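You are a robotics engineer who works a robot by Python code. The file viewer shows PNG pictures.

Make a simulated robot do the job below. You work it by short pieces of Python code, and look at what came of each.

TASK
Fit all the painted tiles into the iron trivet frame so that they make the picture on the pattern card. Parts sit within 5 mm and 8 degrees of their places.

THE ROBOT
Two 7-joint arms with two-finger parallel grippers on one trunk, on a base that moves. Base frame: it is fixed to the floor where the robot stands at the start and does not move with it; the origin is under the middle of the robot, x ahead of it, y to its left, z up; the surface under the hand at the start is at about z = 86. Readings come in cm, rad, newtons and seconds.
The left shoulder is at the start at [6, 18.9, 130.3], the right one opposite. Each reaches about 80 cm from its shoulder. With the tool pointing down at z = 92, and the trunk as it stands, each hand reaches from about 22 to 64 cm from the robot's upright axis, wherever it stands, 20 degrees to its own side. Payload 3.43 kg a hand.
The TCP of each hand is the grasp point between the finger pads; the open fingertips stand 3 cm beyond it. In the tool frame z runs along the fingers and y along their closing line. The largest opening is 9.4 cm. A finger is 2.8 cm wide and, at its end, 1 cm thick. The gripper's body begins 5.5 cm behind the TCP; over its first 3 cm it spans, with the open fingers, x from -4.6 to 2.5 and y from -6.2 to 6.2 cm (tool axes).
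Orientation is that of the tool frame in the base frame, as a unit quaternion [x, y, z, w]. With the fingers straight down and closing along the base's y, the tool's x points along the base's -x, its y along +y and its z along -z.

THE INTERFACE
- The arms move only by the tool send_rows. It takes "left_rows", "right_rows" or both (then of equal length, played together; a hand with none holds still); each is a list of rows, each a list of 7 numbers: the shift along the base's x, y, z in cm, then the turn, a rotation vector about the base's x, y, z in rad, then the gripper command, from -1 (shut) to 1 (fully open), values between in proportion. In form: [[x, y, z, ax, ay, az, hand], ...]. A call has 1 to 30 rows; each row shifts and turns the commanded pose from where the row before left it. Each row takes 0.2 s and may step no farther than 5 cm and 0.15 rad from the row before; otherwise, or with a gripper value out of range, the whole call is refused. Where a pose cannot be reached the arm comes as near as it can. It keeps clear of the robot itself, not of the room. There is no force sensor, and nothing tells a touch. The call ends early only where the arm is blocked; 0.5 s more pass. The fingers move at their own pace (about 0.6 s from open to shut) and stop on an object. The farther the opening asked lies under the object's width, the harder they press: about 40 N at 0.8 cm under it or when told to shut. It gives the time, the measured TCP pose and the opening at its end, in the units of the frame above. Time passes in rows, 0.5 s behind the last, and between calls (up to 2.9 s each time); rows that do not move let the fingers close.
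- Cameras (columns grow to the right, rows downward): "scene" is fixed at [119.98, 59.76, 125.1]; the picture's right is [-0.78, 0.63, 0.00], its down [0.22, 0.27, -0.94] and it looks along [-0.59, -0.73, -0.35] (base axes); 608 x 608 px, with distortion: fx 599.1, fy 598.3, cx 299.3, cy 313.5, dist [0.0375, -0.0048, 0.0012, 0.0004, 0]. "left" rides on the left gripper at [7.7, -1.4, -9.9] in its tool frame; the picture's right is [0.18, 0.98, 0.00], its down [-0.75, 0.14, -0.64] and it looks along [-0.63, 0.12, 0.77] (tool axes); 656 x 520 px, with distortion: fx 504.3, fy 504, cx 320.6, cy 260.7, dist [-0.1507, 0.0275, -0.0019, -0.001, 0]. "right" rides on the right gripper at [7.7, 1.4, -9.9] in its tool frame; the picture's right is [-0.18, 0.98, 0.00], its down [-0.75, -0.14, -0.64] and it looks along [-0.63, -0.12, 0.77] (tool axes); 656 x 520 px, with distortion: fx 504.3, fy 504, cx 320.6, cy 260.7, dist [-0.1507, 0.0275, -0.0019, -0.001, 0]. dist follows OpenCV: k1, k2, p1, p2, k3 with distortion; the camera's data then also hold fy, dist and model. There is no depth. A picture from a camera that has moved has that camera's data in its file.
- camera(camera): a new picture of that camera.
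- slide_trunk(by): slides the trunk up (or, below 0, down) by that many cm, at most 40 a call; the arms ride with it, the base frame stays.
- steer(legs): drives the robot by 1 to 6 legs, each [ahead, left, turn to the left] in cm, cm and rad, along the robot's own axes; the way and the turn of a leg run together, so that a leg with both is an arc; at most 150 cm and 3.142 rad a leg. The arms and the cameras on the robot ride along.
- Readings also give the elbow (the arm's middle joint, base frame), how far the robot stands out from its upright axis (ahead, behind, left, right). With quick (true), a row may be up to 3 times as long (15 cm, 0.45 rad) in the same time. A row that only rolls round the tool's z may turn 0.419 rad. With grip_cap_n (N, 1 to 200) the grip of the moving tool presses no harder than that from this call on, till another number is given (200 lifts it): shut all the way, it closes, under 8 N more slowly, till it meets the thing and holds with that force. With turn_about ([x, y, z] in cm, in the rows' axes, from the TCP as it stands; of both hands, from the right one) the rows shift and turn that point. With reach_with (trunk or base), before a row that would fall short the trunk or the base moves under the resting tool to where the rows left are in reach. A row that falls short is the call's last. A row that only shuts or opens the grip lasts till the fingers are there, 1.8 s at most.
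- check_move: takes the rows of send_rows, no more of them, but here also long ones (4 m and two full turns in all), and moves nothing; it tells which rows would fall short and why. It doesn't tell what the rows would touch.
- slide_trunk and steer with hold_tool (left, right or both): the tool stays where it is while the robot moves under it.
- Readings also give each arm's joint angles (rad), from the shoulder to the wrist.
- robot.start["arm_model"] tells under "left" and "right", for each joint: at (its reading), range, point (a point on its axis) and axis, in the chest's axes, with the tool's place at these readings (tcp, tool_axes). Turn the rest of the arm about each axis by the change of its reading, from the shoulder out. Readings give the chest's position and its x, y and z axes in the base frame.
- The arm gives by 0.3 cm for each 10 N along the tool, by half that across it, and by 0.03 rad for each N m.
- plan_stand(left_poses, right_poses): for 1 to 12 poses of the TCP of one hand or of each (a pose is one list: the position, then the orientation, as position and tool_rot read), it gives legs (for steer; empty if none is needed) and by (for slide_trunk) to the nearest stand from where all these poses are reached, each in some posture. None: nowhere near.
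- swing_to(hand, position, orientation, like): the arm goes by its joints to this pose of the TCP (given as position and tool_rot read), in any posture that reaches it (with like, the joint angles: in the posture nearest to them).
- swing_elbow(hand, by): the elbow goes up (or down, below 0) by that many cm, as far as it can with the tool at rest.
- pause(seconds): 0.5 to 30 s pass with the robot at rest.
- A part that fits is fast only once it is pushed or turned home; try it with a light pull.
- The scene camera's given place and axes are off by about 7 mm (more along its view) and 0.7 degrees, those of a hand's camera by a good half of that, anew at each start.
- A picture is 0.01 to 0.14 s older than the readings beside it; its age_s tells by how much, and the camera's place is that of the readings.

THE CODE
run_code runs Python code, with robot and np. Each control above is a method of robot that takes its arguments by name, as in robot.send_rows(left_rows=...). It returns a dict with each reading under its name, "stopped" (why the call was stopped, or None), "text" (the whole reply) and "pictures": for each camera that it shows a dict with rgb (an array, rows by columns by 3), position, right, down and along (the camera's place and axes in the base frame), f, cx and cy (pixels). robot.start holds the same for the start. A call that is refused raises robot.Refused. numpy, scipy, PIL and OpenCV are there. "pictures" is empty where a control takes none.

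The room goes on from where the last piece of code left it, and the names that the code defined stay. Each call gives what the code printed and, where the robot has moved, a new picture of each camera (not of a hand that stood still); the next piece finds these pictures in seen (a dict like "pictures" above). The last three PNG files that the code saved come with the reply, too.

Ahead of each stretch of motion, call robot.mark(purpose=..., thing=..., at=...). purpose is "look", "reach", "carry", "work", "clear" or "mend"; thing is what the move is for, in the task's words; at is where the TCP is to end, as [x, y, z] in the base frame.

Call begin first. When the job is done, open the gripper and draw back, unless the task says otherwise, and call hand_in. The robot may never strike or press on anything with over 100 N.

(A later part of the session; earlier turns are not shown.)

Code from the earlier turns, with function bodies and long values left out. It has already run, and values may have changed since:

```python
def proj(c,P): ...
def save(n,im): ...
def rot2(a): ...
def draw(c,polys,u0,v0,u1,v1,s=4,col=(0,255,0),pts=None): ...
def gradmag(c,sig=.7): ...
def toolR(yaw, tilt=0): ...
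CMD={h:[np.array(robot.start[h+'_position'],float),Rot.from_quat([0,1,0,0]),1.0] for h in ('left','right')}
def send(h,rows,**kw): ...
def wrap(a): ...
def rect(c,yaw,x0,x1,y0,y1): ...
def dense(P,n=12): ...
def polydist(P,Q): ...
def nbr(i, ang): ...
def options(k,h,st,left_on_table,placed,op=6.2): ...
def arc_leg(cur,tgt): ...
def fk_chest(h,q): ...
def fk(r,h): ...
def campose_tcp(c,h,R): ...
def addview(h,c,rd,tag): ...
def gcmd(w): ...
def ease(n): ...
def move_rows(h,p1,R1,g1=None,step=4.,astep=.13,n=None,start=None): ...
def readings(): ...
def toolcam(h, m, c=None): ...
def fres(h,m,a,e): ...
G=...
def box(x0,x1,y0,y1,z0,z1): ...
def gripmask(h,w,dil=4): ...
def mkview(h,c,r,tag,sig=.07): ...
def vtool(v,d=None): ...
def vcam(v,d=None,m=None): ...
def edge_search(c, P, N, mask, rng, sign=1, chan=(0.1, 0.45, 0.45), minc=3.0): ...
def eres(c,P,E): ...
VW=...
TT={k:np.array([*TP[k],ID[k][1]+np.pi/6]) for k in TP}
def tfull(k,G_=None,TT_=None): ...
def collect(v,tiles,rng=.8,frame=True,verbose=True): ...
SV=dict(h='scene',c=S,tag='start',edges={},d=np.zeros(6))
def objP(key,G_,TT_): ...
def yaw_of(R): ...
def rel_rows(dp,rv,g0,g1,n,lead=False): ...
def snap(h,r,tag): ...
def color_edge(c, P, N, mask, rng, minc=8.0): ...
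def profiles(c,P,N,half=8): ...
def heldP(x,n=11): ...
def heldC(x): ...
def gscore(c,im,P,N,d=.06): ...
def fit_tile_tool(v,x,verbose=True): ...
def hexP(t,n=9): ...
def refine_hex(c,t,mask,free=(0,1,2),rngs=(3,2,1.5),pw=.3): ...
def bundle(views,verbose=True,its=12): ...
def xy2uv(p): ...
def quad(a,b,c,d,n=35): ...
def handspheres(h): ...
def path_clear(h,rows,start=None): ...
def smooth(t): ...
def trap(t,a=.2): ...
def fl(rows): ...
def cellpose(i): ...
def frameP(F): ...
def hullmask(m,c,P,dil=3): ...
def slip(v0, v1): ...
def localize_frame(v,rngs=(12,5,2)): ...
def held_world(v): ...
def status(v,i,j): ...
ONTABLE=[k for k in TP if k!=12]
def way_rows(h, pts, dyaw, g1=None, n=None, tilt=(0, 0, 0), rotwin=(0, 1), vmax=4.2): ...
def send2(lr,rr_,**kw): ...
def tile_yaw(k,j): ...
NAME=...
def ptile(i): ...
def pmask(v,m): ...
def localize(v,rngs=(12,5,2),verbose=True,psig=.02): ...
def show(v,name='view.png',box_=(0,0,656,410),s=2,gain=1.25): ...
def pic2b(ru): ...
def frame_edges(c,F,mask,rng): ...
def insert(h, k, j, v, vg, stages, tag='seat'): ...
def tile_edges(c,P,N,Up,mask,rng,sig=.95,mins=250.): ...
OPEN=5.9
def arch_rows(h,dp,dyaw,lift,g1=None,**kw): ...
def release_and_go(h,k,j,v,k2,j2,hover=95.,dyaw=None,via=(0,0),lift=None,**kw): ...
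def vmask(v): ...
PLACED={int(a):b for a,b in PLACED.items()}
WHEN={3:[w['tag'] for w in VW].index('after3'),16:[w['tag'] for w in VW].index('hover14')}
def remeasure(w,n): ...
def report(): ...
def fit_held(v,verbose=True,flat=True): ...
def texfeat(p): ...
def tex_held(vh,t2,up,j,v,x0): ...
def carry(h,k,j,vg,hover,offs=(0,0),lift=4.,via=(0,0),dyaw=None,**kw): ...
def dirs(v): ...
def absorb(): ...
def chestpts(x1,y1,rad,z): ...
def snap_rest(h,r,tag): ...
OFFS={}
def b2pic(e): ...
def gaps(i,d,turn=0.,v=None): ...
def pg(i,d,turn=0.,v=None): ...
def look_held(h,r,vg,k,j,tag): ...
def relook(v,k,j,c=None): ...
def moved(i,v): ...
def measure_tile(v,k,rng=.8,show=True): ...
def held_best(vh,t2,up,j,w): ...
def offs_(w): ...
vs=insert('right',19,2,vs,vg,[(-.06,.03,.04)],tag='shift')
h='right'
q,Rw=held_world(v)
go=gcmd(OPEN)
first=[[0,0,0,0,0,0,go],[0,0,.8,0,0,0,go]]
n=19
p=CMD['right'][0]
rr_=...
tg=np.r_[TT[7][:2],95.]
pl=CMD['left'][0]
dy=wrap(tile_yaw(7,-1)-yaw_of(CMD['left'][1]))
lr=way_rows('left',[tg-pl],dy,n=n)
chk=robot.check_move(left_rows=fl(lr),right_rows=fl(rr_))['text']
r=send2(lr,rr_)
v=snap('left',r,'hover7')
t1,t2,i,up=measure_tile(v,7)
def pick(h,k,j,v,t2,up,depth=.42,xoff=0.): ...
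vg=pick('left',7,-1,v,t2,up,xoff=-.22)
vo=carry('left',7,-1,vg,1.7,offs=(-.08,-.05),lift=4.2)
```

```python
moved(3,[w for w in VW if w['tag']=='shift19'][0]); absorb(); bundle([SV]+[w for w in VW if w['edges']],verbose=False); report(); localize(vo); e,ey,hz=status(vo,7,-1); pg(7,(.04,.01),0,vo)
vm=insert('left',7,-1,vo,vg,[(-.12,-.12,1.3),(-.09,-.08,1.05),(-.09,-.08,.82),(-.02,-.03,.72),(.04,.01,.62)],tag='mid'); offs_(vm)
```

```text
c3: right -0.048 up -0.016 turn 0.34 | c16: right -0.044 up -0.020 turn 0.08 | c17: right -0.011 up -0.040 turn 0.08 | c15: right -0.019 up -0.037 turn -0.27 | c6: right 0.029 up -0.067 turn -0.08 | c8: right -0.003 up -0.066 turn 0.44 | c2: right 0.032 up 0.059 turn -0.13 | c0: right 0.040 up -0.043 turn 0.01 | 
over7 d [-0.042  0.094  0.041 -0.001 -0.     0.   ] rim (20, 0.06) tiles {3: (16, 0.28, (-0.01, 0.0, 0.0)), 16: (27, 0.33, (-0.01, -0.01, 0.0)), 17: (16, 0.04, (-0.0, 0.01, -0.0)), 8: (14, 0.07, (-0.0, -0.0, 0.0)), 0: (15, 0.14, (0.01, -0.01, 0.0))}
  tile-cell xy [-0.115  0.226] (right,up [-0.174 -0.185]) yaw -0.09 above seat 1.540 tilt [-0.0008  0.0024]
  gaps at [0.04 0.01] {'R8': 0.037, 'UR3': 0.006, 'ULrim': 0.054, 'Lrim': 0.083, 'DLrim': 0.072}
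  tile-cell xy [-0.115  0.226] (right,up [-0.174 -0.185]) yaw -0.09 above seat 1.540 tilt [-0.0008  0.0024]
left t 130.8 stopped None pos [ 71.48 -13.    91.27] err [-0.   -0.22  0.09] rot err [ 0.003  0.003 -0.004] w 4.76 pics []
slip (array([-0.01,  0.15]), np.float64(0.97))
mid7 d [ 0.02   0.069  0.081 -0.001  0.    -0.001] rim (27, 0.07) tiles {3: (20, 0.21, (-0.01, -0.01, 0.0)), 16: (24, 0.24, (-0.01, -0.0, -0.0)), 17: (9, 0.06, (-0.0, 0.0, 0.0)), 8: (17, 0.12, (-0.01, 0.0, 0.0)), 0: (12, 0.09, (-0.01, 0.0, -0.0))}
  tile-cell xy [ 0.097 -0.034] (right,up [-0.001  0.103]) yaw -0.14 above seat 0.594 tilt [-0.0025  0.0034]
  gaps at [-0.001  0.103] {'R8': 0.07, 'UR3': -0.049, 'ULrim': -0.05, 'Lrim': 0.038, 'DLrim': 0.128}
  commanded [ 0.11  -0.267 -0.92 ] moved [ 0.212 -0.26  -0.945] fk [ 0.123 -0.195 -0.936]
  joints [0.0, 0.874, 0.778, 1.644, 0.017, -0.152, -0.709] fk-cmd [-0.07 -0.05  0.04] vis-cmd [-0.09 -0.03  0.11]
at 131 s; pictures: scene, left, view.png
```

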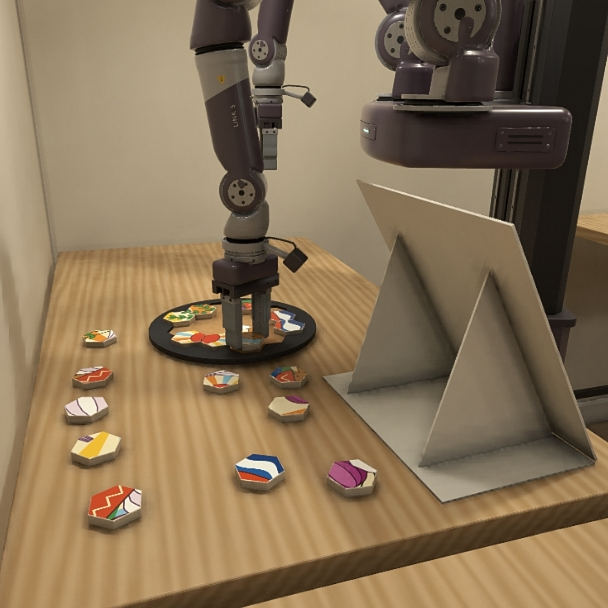

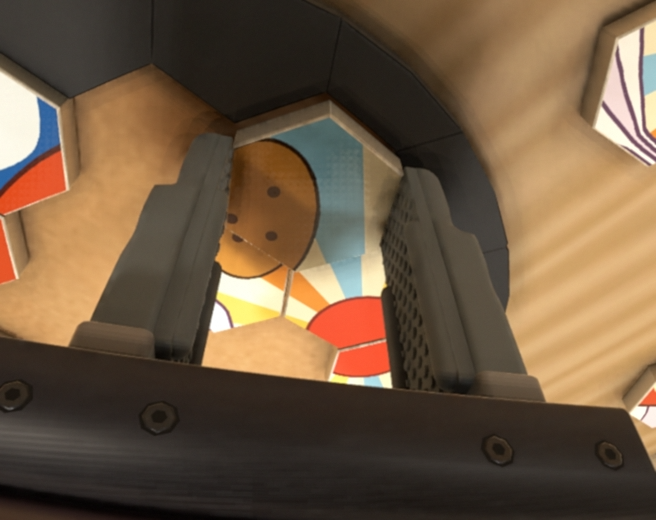

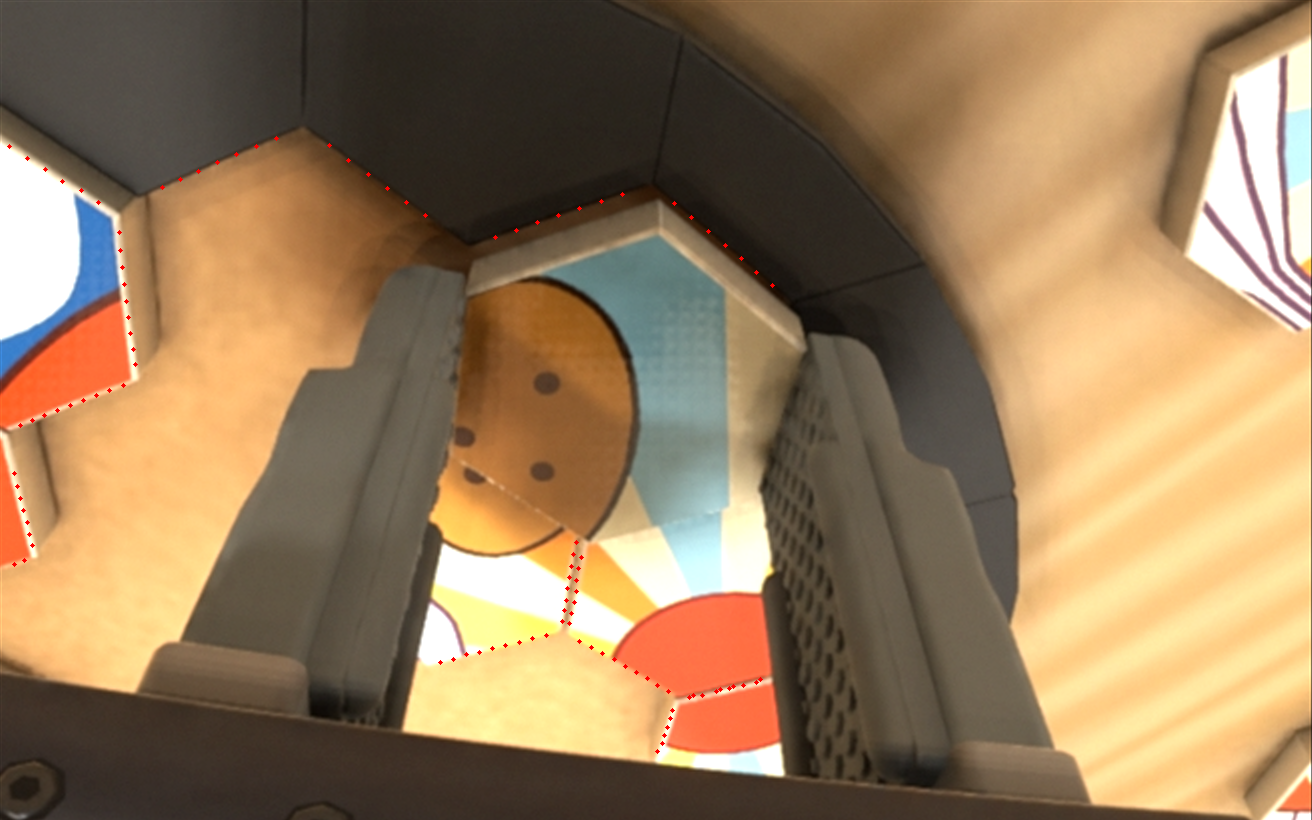

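```python
vs=insert('left',7,-1,vm,vg,[(.04,.03,.58),(.07,-.02,.54),(.07,-.02,.38),(.07,-.02,.2),(.02,.01,.12),(-.04,.04,.08),(-.04,.04,.04)]); offs_(vs)
```

```text
tile-cell xy [ 0.097 -0.034] (right,up [-0.001  0.103]) yaw -0.14 above seat 0.594 tilt [-0.0025  0.0034]
left t 132.5 stopped None pos [ 71.36 -12.84  90.8 ] err [-0.08 -0.11  0.18] rot err [ 0.003  0.003 -0.006] w 4.76 pics []
slip (array([-0.03,  0.15]), np.float64(0.97))
seat7 d [-0.114  0.047  0.022 -0.     0.001 -0.001] rim (14, 0.09) tiles {3: (22, 0.37, (-0.0, -0.01, 0.0)), 16: (23, 0.16, (-0.0, -0.0, -0.0)), 8: (18, 0.11, (0.0, 0.0, 0.0)), 0: (9, 0.05, (0.0, 0.01, -0.0))}
  tile-cell xy [ 0.015 -0.019] (right,up [0.013 0.02 ]) yaw -0.05 above seat 0.052 tilt [-0.002   0.0015]
  gaps at [0.013 0.02 ] {'R8': 0.052, 'UR3': 0.016, 'ULrim': 0.03, 'Lrim': 0.054, 'DLrim': 0.066}
  commanded [-0.046  0.058 -0.554] moved [-0.083  0.015 -0.542] fk [ 0.033 -0.029 -0.525]
  joints [0.002, 0.892, 0.78, 1.628, 0.005, -0.159, -0.696] fk-cmd [ 0.01 -0.13  0.07] vis-cmd [-0.13 -0.07  0.13]
at 132 s; pictures: scene, left, view.png
```

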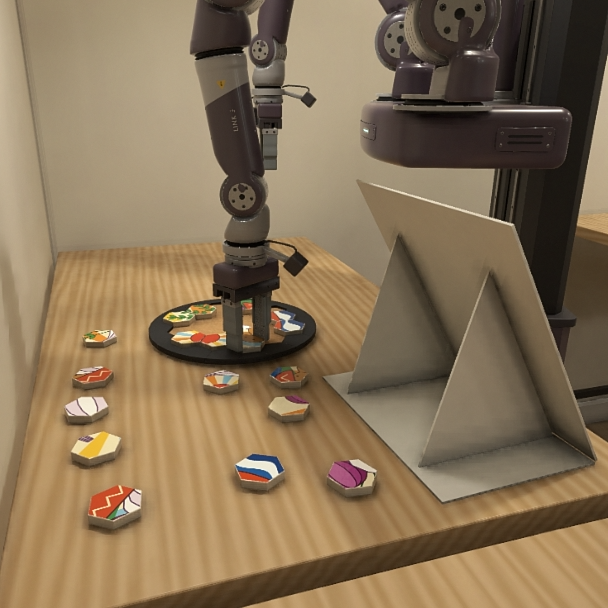

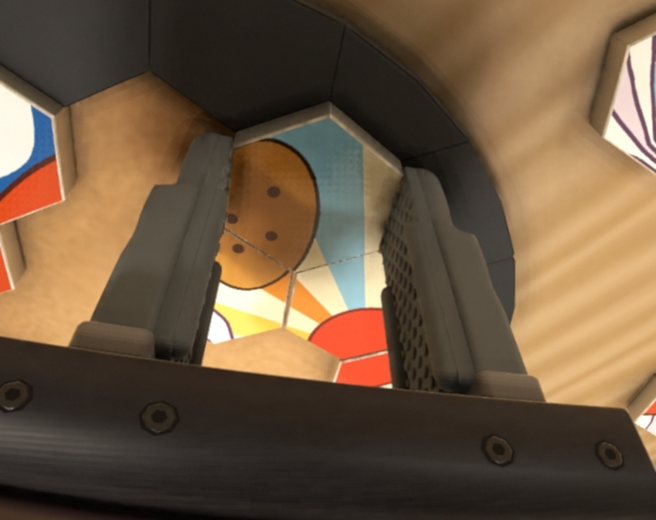

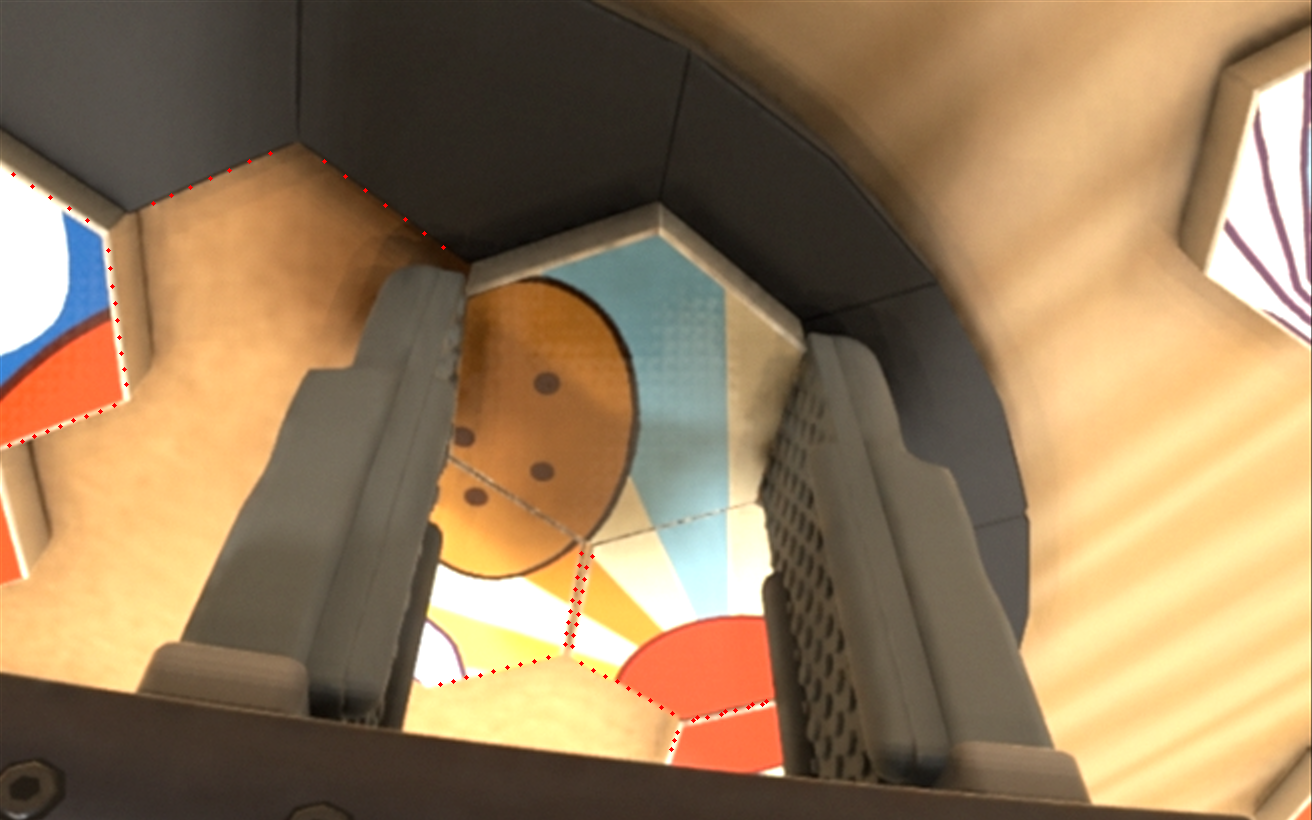

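```python
v,t1,t2,i,up=release_and_go('left',7,-1,vs,11,3,hover=94.5); WHEN[7]=len(VW)-1; print(v['r']['left_joint angles'],v['r']['left_elbow'])
```

```text
go 9 rows, turn 50.0 clear (1.6, 23.3) every row is in reach
left t 133.5 stopped None pos [ 71.33 -12.81  91.5 ] err [-0.11 -0.08  0.08] rot err [ 0.003  0.003 -0.006] w 5.95 pics []
left t 135.6 stopped None pos [72.13 -1.17 94.58] err [-0.06  0.05  0.21] rot err [-0.     0.004 -0.001] w 5.95 pics []
t11 at [72.17 -1.37] moved [ 0.11 -0.08] mad 0.3 53 | free z [72.2  -1.38] 87.11 0.08 | match c 12 0.78 next 0.38 up 148.8 was 150.0
[0.442, 0.707, 0.876, 1.836, 0.0, -0.276, -0.253] [76.12, -2.28, 142.16]
at 136 s; pictures: scene, left, tile.png
```

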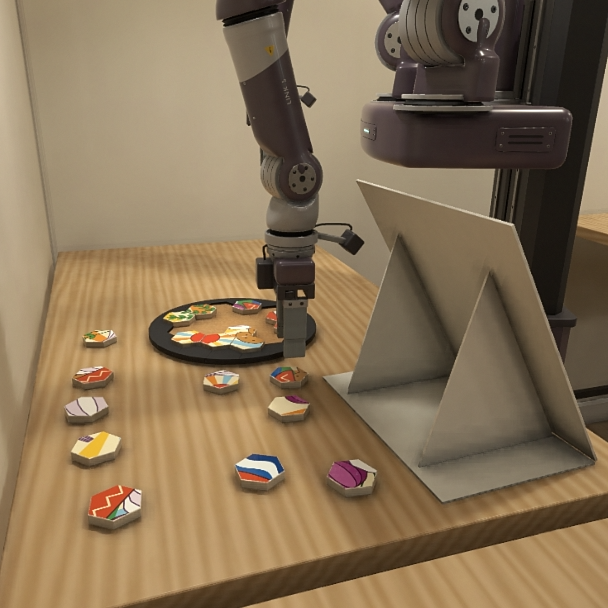

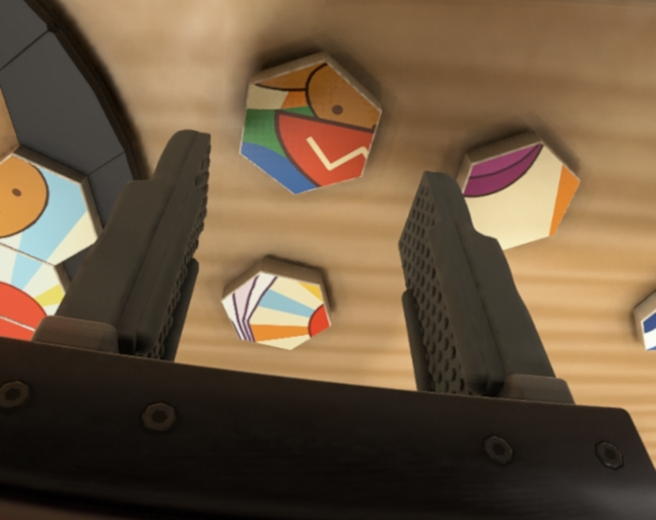

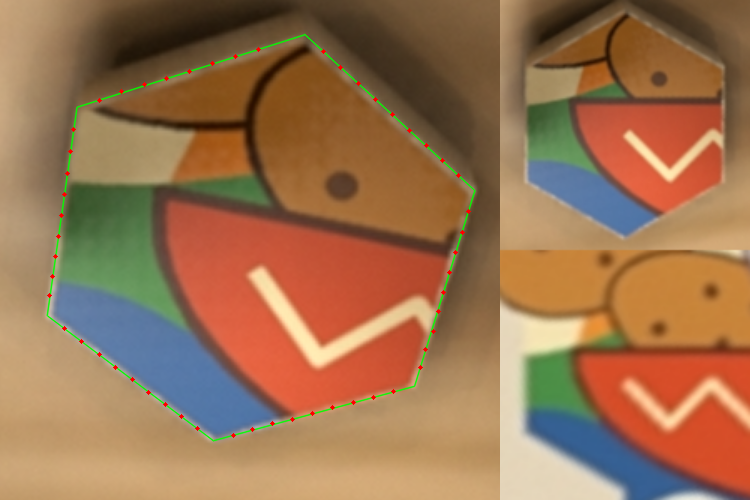

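```python
assert i==12
vg=pick('left',11,3,v,t2,up,depth=.42,xoff=.03)
vo=carry('left',11,3,vg,1.7,offs=(-.1,-.07),lift=4.2,dyaw=-170,poswin=(0,.55)); offs_(vo)
```

```text
pick [ 0.12 -0.23 -4.85] [-0.001 -0.003 -0.028] hover fk-cmd [-0.04  0.11  0.11]
  clear (1.9, 28.1) every row is in reach
left t 138.3 stopped None pos [72.33 -1.55 89.63] err [ 0.02 -0.1   0.1 ] rot err [ 0.002 -0.002 -0.005] w 4.75 pics []
held [0.171 0.003 2.429 0.001 0.003 0.005] [(9, 0.06), (11, 0.1), (11, -0.01), (6, 0.0), (10, 0.06), (11, -0.04)] mad 0.1 score 44.3
  tex [0.183 0.001 2.41  0.002 0.003 0.005] 0.85
fk moved [ 0.2  -0.4  -4.95]
carry 26 rows, turn -168.0 clear (2.1, 23.8) every row is in reach
left t 144.5 stopped None pos [ 66.42 -13.72  92.03] err [-0.11 -0.16  0.04] rot err [-0.003  0.005 -0.003] w 4.75 pics []
slip (array([ 0.02, -0.03]), np.float64(0.77))
over11 d [-0.116  0.077  0.109  0.001 -0.001 -0.002] rim (17, 0.06) tiles {16: (18, 0.06, (0.0, -0.01, -0.0)), 17: (18, 0.06, (-0.0, -0.0, -0.0)), 15: (13, 0.15, (0.0, -0.03, 0.0)), 8: (36, 0.2, (0.03, -0.01, -0.0)), 7: (29, 0.16, (-0.01, 0.07, -0.0))}
  tile-cell xy [0.026 0.123] (right,up [-0.125 -0.018]) yaw 0.01 above seat 1.713 tilt [0.0001 0.0001]
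  gaps at [-0.125 -0.018] {'UR8': 0.12, 'UL7': 0.046, 'Lrim': -0.082, 'DLrim': -0.035, 'DR16': 0.128}
  joints [-0.152, 0.792, 0.878, 1.7, -0.026, -0.23, -2.604] fk-cmd [-0.03 -0.11  0.05] vis-cmd [-0.16 -0.02  0.16]
at 144 s; pictures: scene, left, held.png, view.png
```

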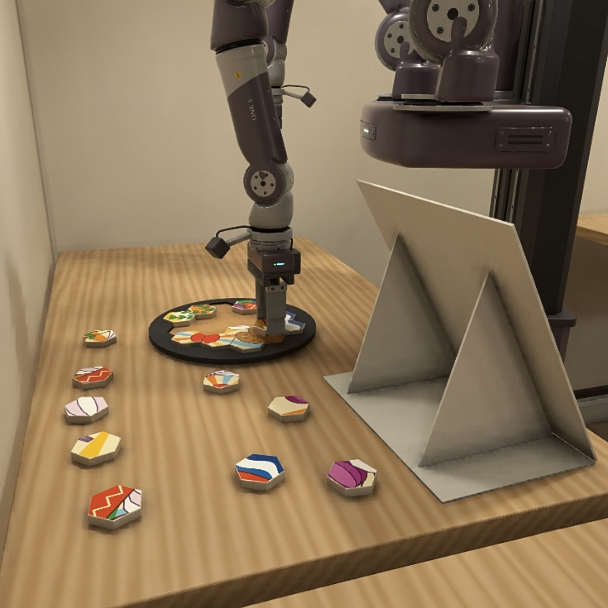

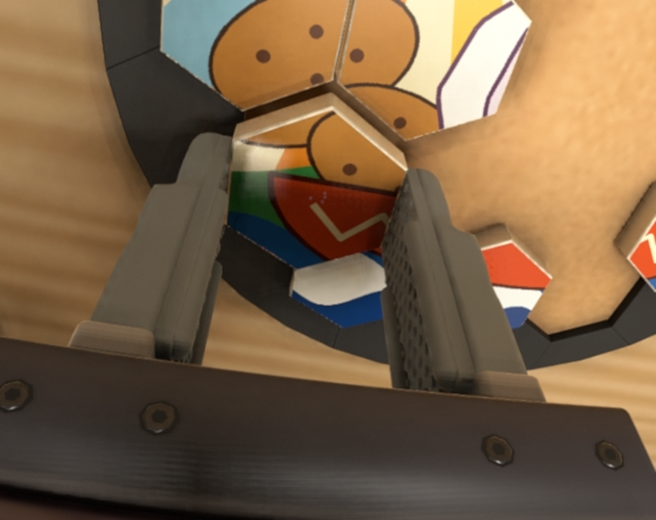

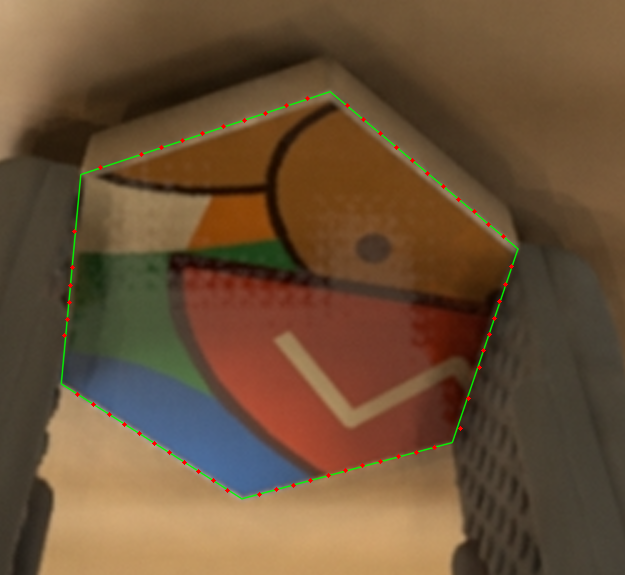

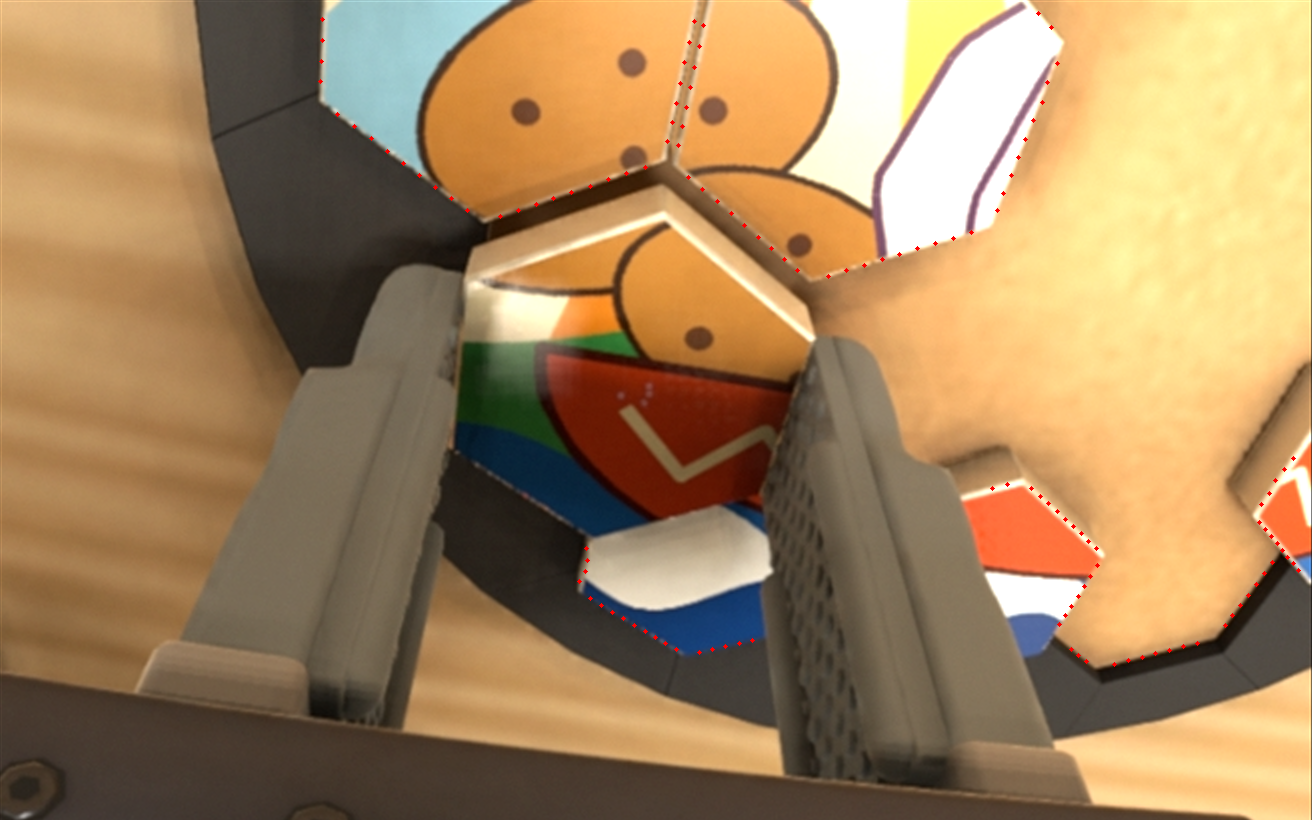

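```python
old=vo['held'].copy(); fit_held(vo); vo['held']=old
for w in VW[:-1]: w.get('pt',{}).pop(7,None)
absorb(); bundle([SV]+[w for w in VW if w['edges']],verbose=False); report(); localize(vo); e,ey,hz=status(vo,12,3); pg(12,(-.09,-.05),0,vo); pg(12,(.06,.04),0,vo)
vm=insert('left',11,3,vo,vg,[(-.09,-.05,1.45),(-.09,-.05,1.2),(-.09,-.05,1.0),(-.09,-.05,.85),(-.02,-.01,.76),(.06,.04,.7)],tag='mid'); offs_(vm)
```

```text
held [0.172 0.004 2.422 0.001 0.003 0.006] [(11, 0.05), (11, 0.14), (11, -0.03), (8, 0.26), (11, 0.03), (11, -0.04)] mad 0.14 score 44.2
c3: right -0.038 up -0.018 turn 0.58 | c16: right -0.043 up -0.020 turn 0.08 | c17: right -0.009 up -0.041 turn 0.06 | c15: right 0.001 up -0.026 turn -0.17 | c6: right 0.029 up -0.065 turn -0.08 | c8: right -0.005 up -0.061 turn 0.47 | c2: right 0.025 up 0.050 turn -0.12 | c0: right 0.034 up -0.047 turn 0.01 | c7: right -0.042 up -0.044 turn -0.06 | 
over11 d [-0.134  0.065  0.09   0.001 -0.001 -0.001] rim (18, 0.07) tiles {16: (18, 0.08, (-0.01, -0.01, 0.0)), 17: (18, 0.07, (-0.01, -0.0, -0.0)), 15: (13, 0.11, (-0.0, -0.01, 0.0)), 8: (35, 0.21, (0.0, -0.01, -0.0)), 7: (29, 0.15, (0.0, -0.0, -0.0))}
  tile-cell xy [-0.001  0.12 ] (right,up [-0.112 -0.042]) yaw 0.09 above seat 1.705 tilt [ 0.0007 -0.    ]
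  gaps at [-0.09 -0.05] {'UR8': 0.116, 'UL7': 0.067, 'Lrim': -0.047, 'DLrim': -0.045, 'DR16': 0.091}
  gaps at [0.06 0.04] {'UR8': -0.037, 'UL7': 0.064, 'Lrim': 0.103, 'DLrim': 0.108, 'DR16': 0.094}
  tile-cell xy [-0.001  0.12 ] (right,up [-0.112 -0.042]) yaw 0.09 above seat 1.705 tilt [ 0.0007 -0.    ]
left t 146.0 stopped None pos [ 66.56 -13.77  91.03] err [ 0.01 -0.02  0.05] rot err [-0.004  0.001 -0.002] w 4.75 pics []
slip (array([ 0.01, -0.05]), np.float64(0.78))
mid11 d [-0.098  0.019  0.099  0.    -0.001 -0.   ] rim (16, 0.05) tiles {16: (23, 0.09, (-0.0, 0.01, 0.0)), 17: (16, 0.05, (-0.0, -0.01, -0.0)), 15: (8, 0.18, (-0.0, -0.03, 0.0)), 8: (19, 0.2, (-0.1, 0.01, -0.0)), 7: (22, 0.11, (0.08, 0.0, -0.0))}
  tile-cell xy [ 0.144 -0.03 ] (right,up [-0.021  0.146]) yaw 0.10 above seat 0.738 tilt [0.0024 0.0018]
  gaps at [-0.021  0.146] {'UR8': -0.162, 'UL7': 0.009, 'Lrim': 0.02, 'DLrim': 0.156, 'DR16': 0.22}
  commanded [ 0.018 -0.19  -1.005] moved [ 0.146 -0.15  -0.967] fk [ 0.005 -0.09  -1.035]
  joints [-0.157, 0.831, 0.878, 1.665, -0.012, -0.232, -2.613] fk-cmd [-0.05 -0.01  0.02] vis-cmd [-0.05  0.    0.18]
at 146 s; pictures: scene, left, view.png
```

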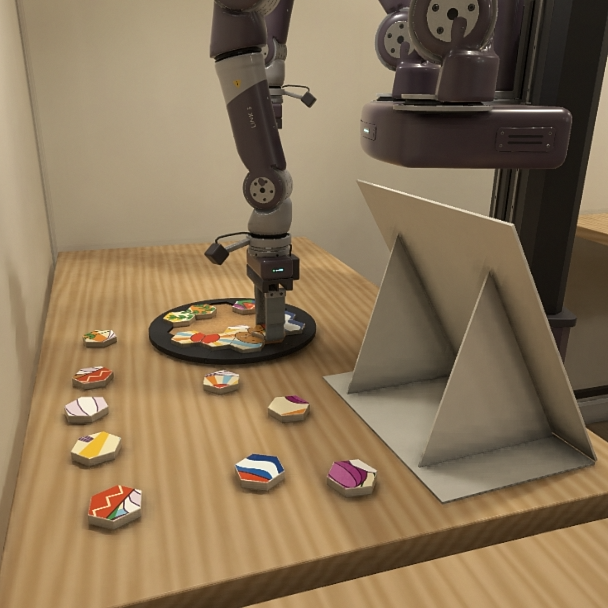

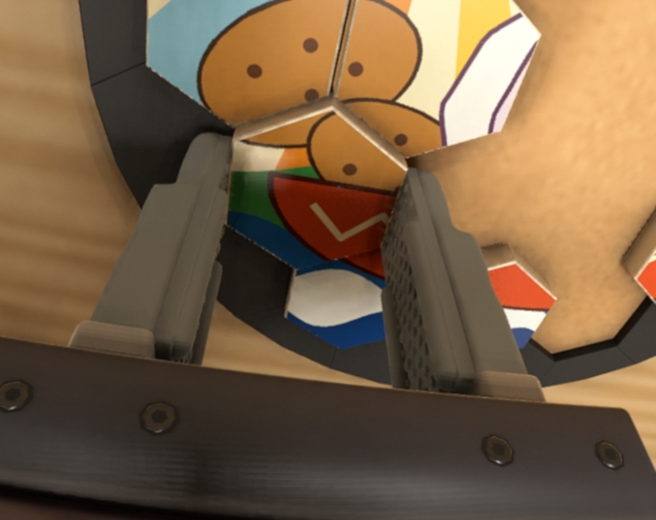

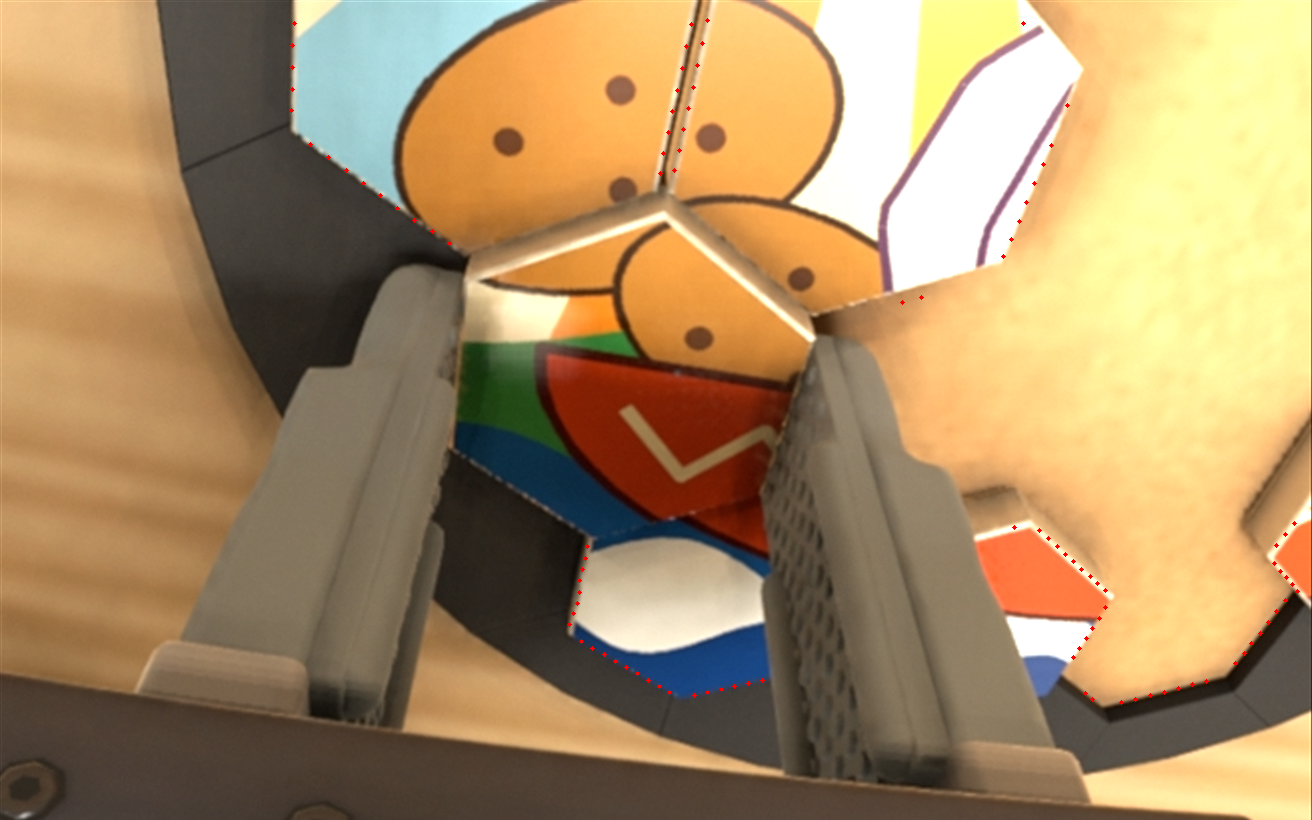

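```python
def refind(v,i,rng=.3):
    c=vcam(v); im=gradmag(c); m=vmask(v); t0=ptile(i); best=None
    for dx in np.arange(-rng,rng+.01,.1):
        for dy in np.arange(-rng,rng+.01,.1):
            t=t0+[dx,dy,0,0,0]; P,N=hexP(t); uv=proj(c,P); ok=(uv[:,0]>3)&(uv[:,0]<652)&(uv[:,1]>3)&(uv[:,1]<516); ok[ok]=m[uv[ok,1].astype(int),uv[ok,0].astype(int)]==0
            if ok.sum()<8: continue
            s=gscore(c,im,P[ok],N[ok])
            if best is None or s>best[0]: best=(s,t)
    t,E,e=refine_hex(c,best[1],m,rngs=(3,2,1.5),pw=1.); print(f'c{i} now',b2pic(t[:2]-cellpose(i)).round(3),np.degrees(t[2]-G['frame'][2]-np.pi/6).round(2),len(E['k']),round(e,2))
    moved(i,v); TT[('p',i)]=t[:3].copy(); v['edges'].pop(('p',i),None)
refind(vm,8); refind(vm,7); localize(vm); e,ey,hz=status(vm,12,3); pg(12,b2pic(e),ey,vm); show(vm)
```

```text
c8 now [0.022 0.055] 0.09 29 0.12
c7 now [-0.073  0.035] -0.05 22 0.08
mid11 d [-0.099  0.022  0.094  0.    -0.001 -0.   ] rim (16, 0.04) tiles {16: (23, 0.1, (-0.0, 0.01, 0.0)), 17: (16, 0.04, (-0.0, -0.0, -0.0)), 15: (8, 0.18, (-0.0, -0.03, 0.0)), 8: (29, 0.14, (0.0, 0.0, -0.0)), 7: (22, 0.1, (0.0, 0.0, 0.0))}
  tile-cell xy [ 0.142 -0.028] (right,up [-0.023  0.143]) yaw 0.10 above seat 0.733 tilt [0.0022 0.0016]
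  gaps at [-0.023  0.143] {'UR8': 0.029, 'UL7': 0.017, 'Lrim': 0.018, 'DLrim': 0.153, 'DR16': 0.216}
at 146 s; pictures: view.png
```

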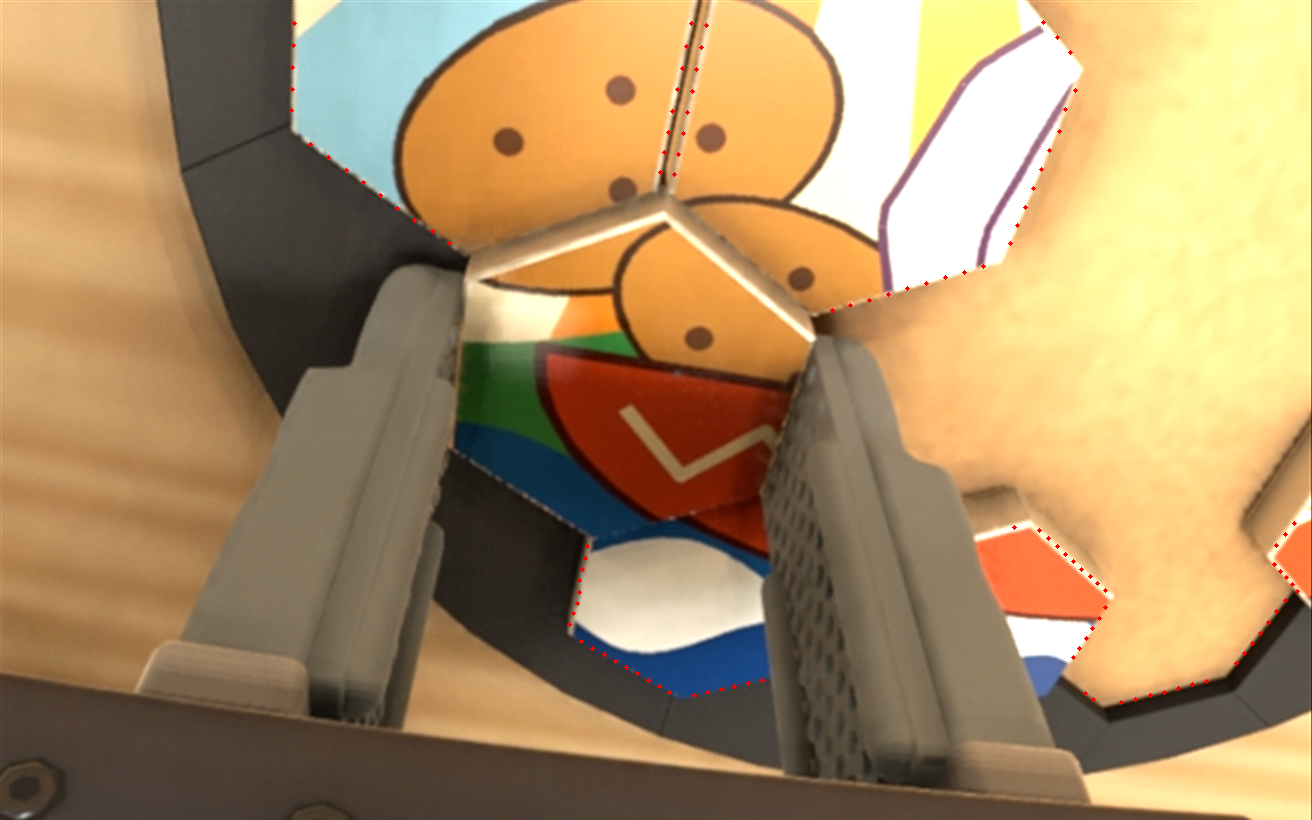

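```python
vs=insert('left',11,3,vm,vg,[(.05,.08,.64),(.05,.08,.48),(.05,.08,.32),(.05,.08,.18),(-.02,.06,.1),(-.02,.06,.05)]); offs_(vs)
```

```text
tile-cell xy [ 0.142 -0.028] (right,up [-0.023  0.143]) yaw 0.10 above seat 0.733 tilt [0.0022 0.0016]
left t 147.3 stopped None pos [ 66.51 -13.72  90.35] err [0.04 0.01 0.05] rot err [-0.004  0.001 -0.   ] w 4.75 pics []
slip (array([ 0.05, -0.02]), np.float64(0.79))
seat11 d [-0.081 -0.004  0.119 -0.    -0.     0.002] rim (16, 0.08) tiles {16: (23, 0.09, (-0.0, 0.01, 0.0)), 17: (16, 0.07, (-0.0, 0.0, -0.0)), 8: (29, 0.16, (0.01, -0.02, -0.0)), 7: (22, 0.07, (-0.01, -0.0, -0.0))}
  tile-cell xy [ 0.071 -0.065] (right,up [0.037 0.089]) yaw 0.13 above seat 0.073 tilt [0.0026 0.0003]
  gaps at [0.037 0.089] {'UR8': 0.07, 'UL7': 0.083, 'Lrim': 0.077, 'DLrim': 0.135, 'DR16': 0.137}
  commanded [-0.079  0.026 -0.683] moved [-0.072 -0.037 -0.66 ] fk [-0.032 -0.107 -0.619]
  joints [-0.161, 0.853, 0.88, 1.644, -0.012, -0.237, -2.611] fk-cmd [ 0.   -0.14  0.08] vis-cmd [-0.05 -0.05  0.19]
at 147 s; pictures: scene, left, view.png
```

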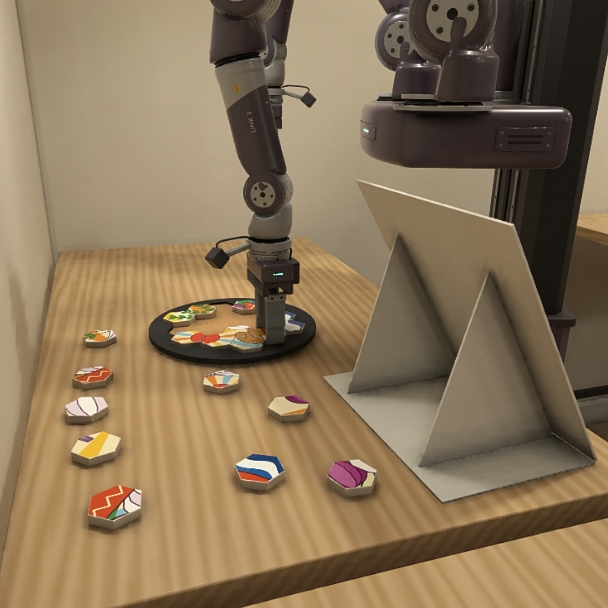

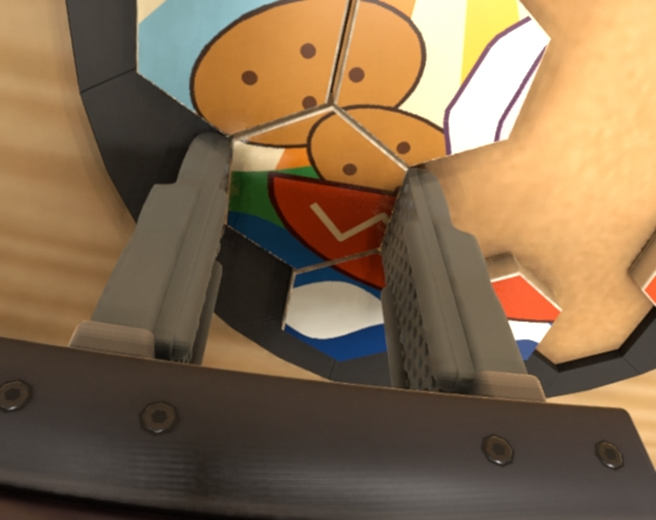

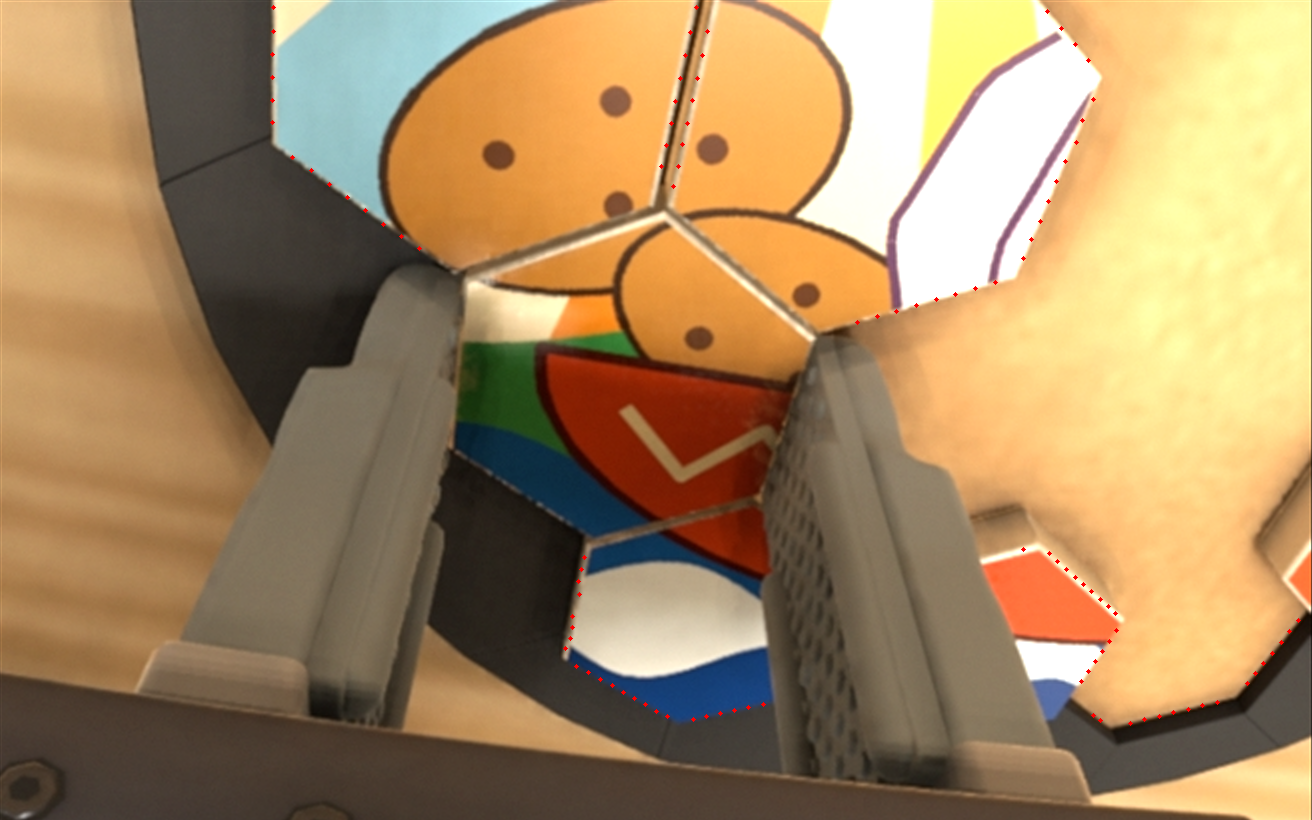

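```python
OFFS['left']=np.array([-.1,-.03,.15])
v,t1,t2,i,up=release_and_go('left',11,3,vs,10,3,hover=94.5,via=(1.5,-.5)); WHEN[12]=len(VW)-1; print(v['r']['left_joint angles'],v['r']['left_elbow'])
assert i==11 and abs(wrap(up-tile_yaw(10,0)))<.2
vg=pick('left',10,3,v,t2,up,depth=.38,xoff=0)
vo=carry('left',10,3,vg,1.7,offs=(.1,.0),lift=4.5,via=(1.5,0)); offs_(vo)
```

```text
go 18 rows, turn 113.0 clear (5.7, 23.6) every row is in reach
left t 148.4 stopped None pos [ 66.39 -13.73  91.06] err [-0.08 -0.   -0.04] rot err [-0.002  0.001 -0.006] w 5.94 pics []
left t 152.8 stopped None pos [77.68  5.61 94.43] err [-0.05 -0.18  0.12] rot err [-0.     0.    -0.004] w 5.94 pics []
t10 at [77.72  5.74] moved [0.03 0.01] mad 0.36 54 | free z [77.73  5.69] 87.08 0.23 | match c 17 0.51 next 0.49 up 33.4 was 92.8
[0.747, 0.728, 0.826, 1.703, -0.023, -0.113, -1.546] [77.07, 5.86, 142.42]
Traceback (most recent call last):
  File "code74", line 4, in <module>
    assert i==11 and abs(wrap(up-tile_yaw(10,0)))<.2
           ^^^^^^^^^^^^^^^^^^^^^^^^^^^^^^^^^^^^^^^^^
AssertionError
at 153 s; pictures: scene, left, tile.png
```

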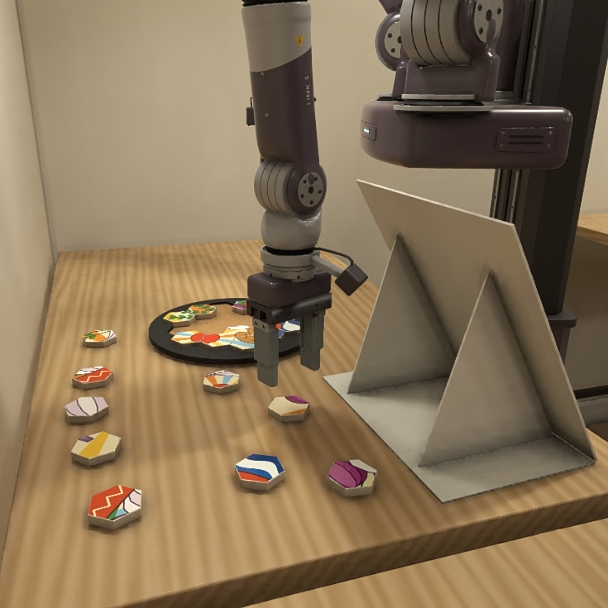

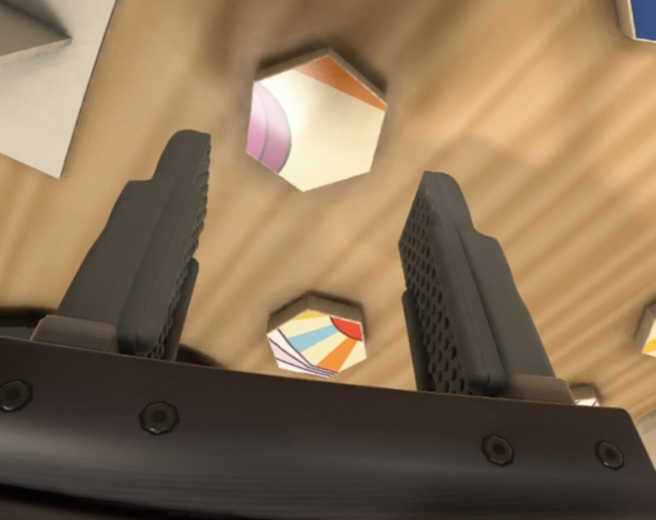

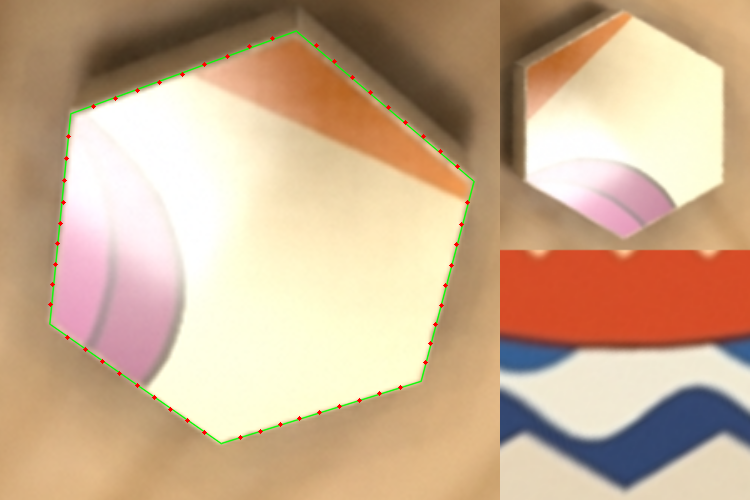

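```python
up=t2[2]-np.pi/6; print(np.degrees(up))
vg=pick('left',10,3,v,t2,up,depth=.38,xoff=0)
vo=carry('left',10,3,vg,1.7,offs=(.1,.0),lift=4.5,via=(1.5,0)); offs_(vo); old=vo['held'].copy(); fit_held(vo); vo['held']=old
```

```text
93.45012173950401
pick [ 0.04 -0.04 -4.79] [ 0.003 -0.002  0.016] hover fk-cmd [0.   0.01 0.26]
  clear (4.8, 23.8) every row is in reach
left t 155.5 stopped None pos [77.74  5.59 89.57] err [-0.04 -0.16  0.06] rot err [ 0.001 -0.002  0.002] w 4.77 pics []
held [ 0.051  0.006  2.511 -0.002 -0.003  0.002] [(11, 0.77), (11, 0.04), (11, -0.12), (7, -0.34), (10, 0.04), (11, -0.07)] mad 0.15 score 41.5
  tex [-0.085  0.004  2.791 -0.019 -0.003  0.002] 0.61
fk moved [ 0.07 -0.04 -4.84]
carry 19 rows, turn -114.0 clear (5.2, 19.5) every row is in reach
left t 160.4 stopped None pos [ 64.59 -31.68  92.23] err [-0.08 -0.33  0.17] rot err [ 0.001  0.002 -0.006] w 4.77 pics []
slip (array([-0.09,  0.21]), np.float64(0.93))
over10 d [-0.069  0.025  0.018 -0.     0.     0.001] rim (12, 0.07) tiles {17: (12, 0.04, (-0.0, 0.0, 0.0)), 15: (14, 0.09, (0.0, -0.01, 0.0)), 6: (30, 0.14, (0.0, -0.0, -0.0))}
  tile-cell xy [-0.16  -0.271] (right,up [ 0.309 -0.058]) yaw -0.37 above seat 1.718 tilt [-0.0038  0.0019]
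  gaps at [ 0.309 -0.058] {'Rrim': -0.275, 'URrim': -0.071, 'UL6': 0.217, 'DL15': 0.195, 'DRrim': -0.171}
  joints [-0.503, 1.066, 0.469, 1.408, 0.01, 0.197, -2.302] fk-cmd [-0.22 -0.17  0.21] vis-cmd [-0.22 -0.2   0.17]
held [ 0.065  0.003  2.478 -0.001  0.001  0.003] [(9, 1.2), (11, 0.07), (11, -0.1), (9, 0.24), (10, 0.08), (11, -0.1)] mad 0.13 score 39.5
at 160 s; pictures: scene, left, held.png, view.png
```

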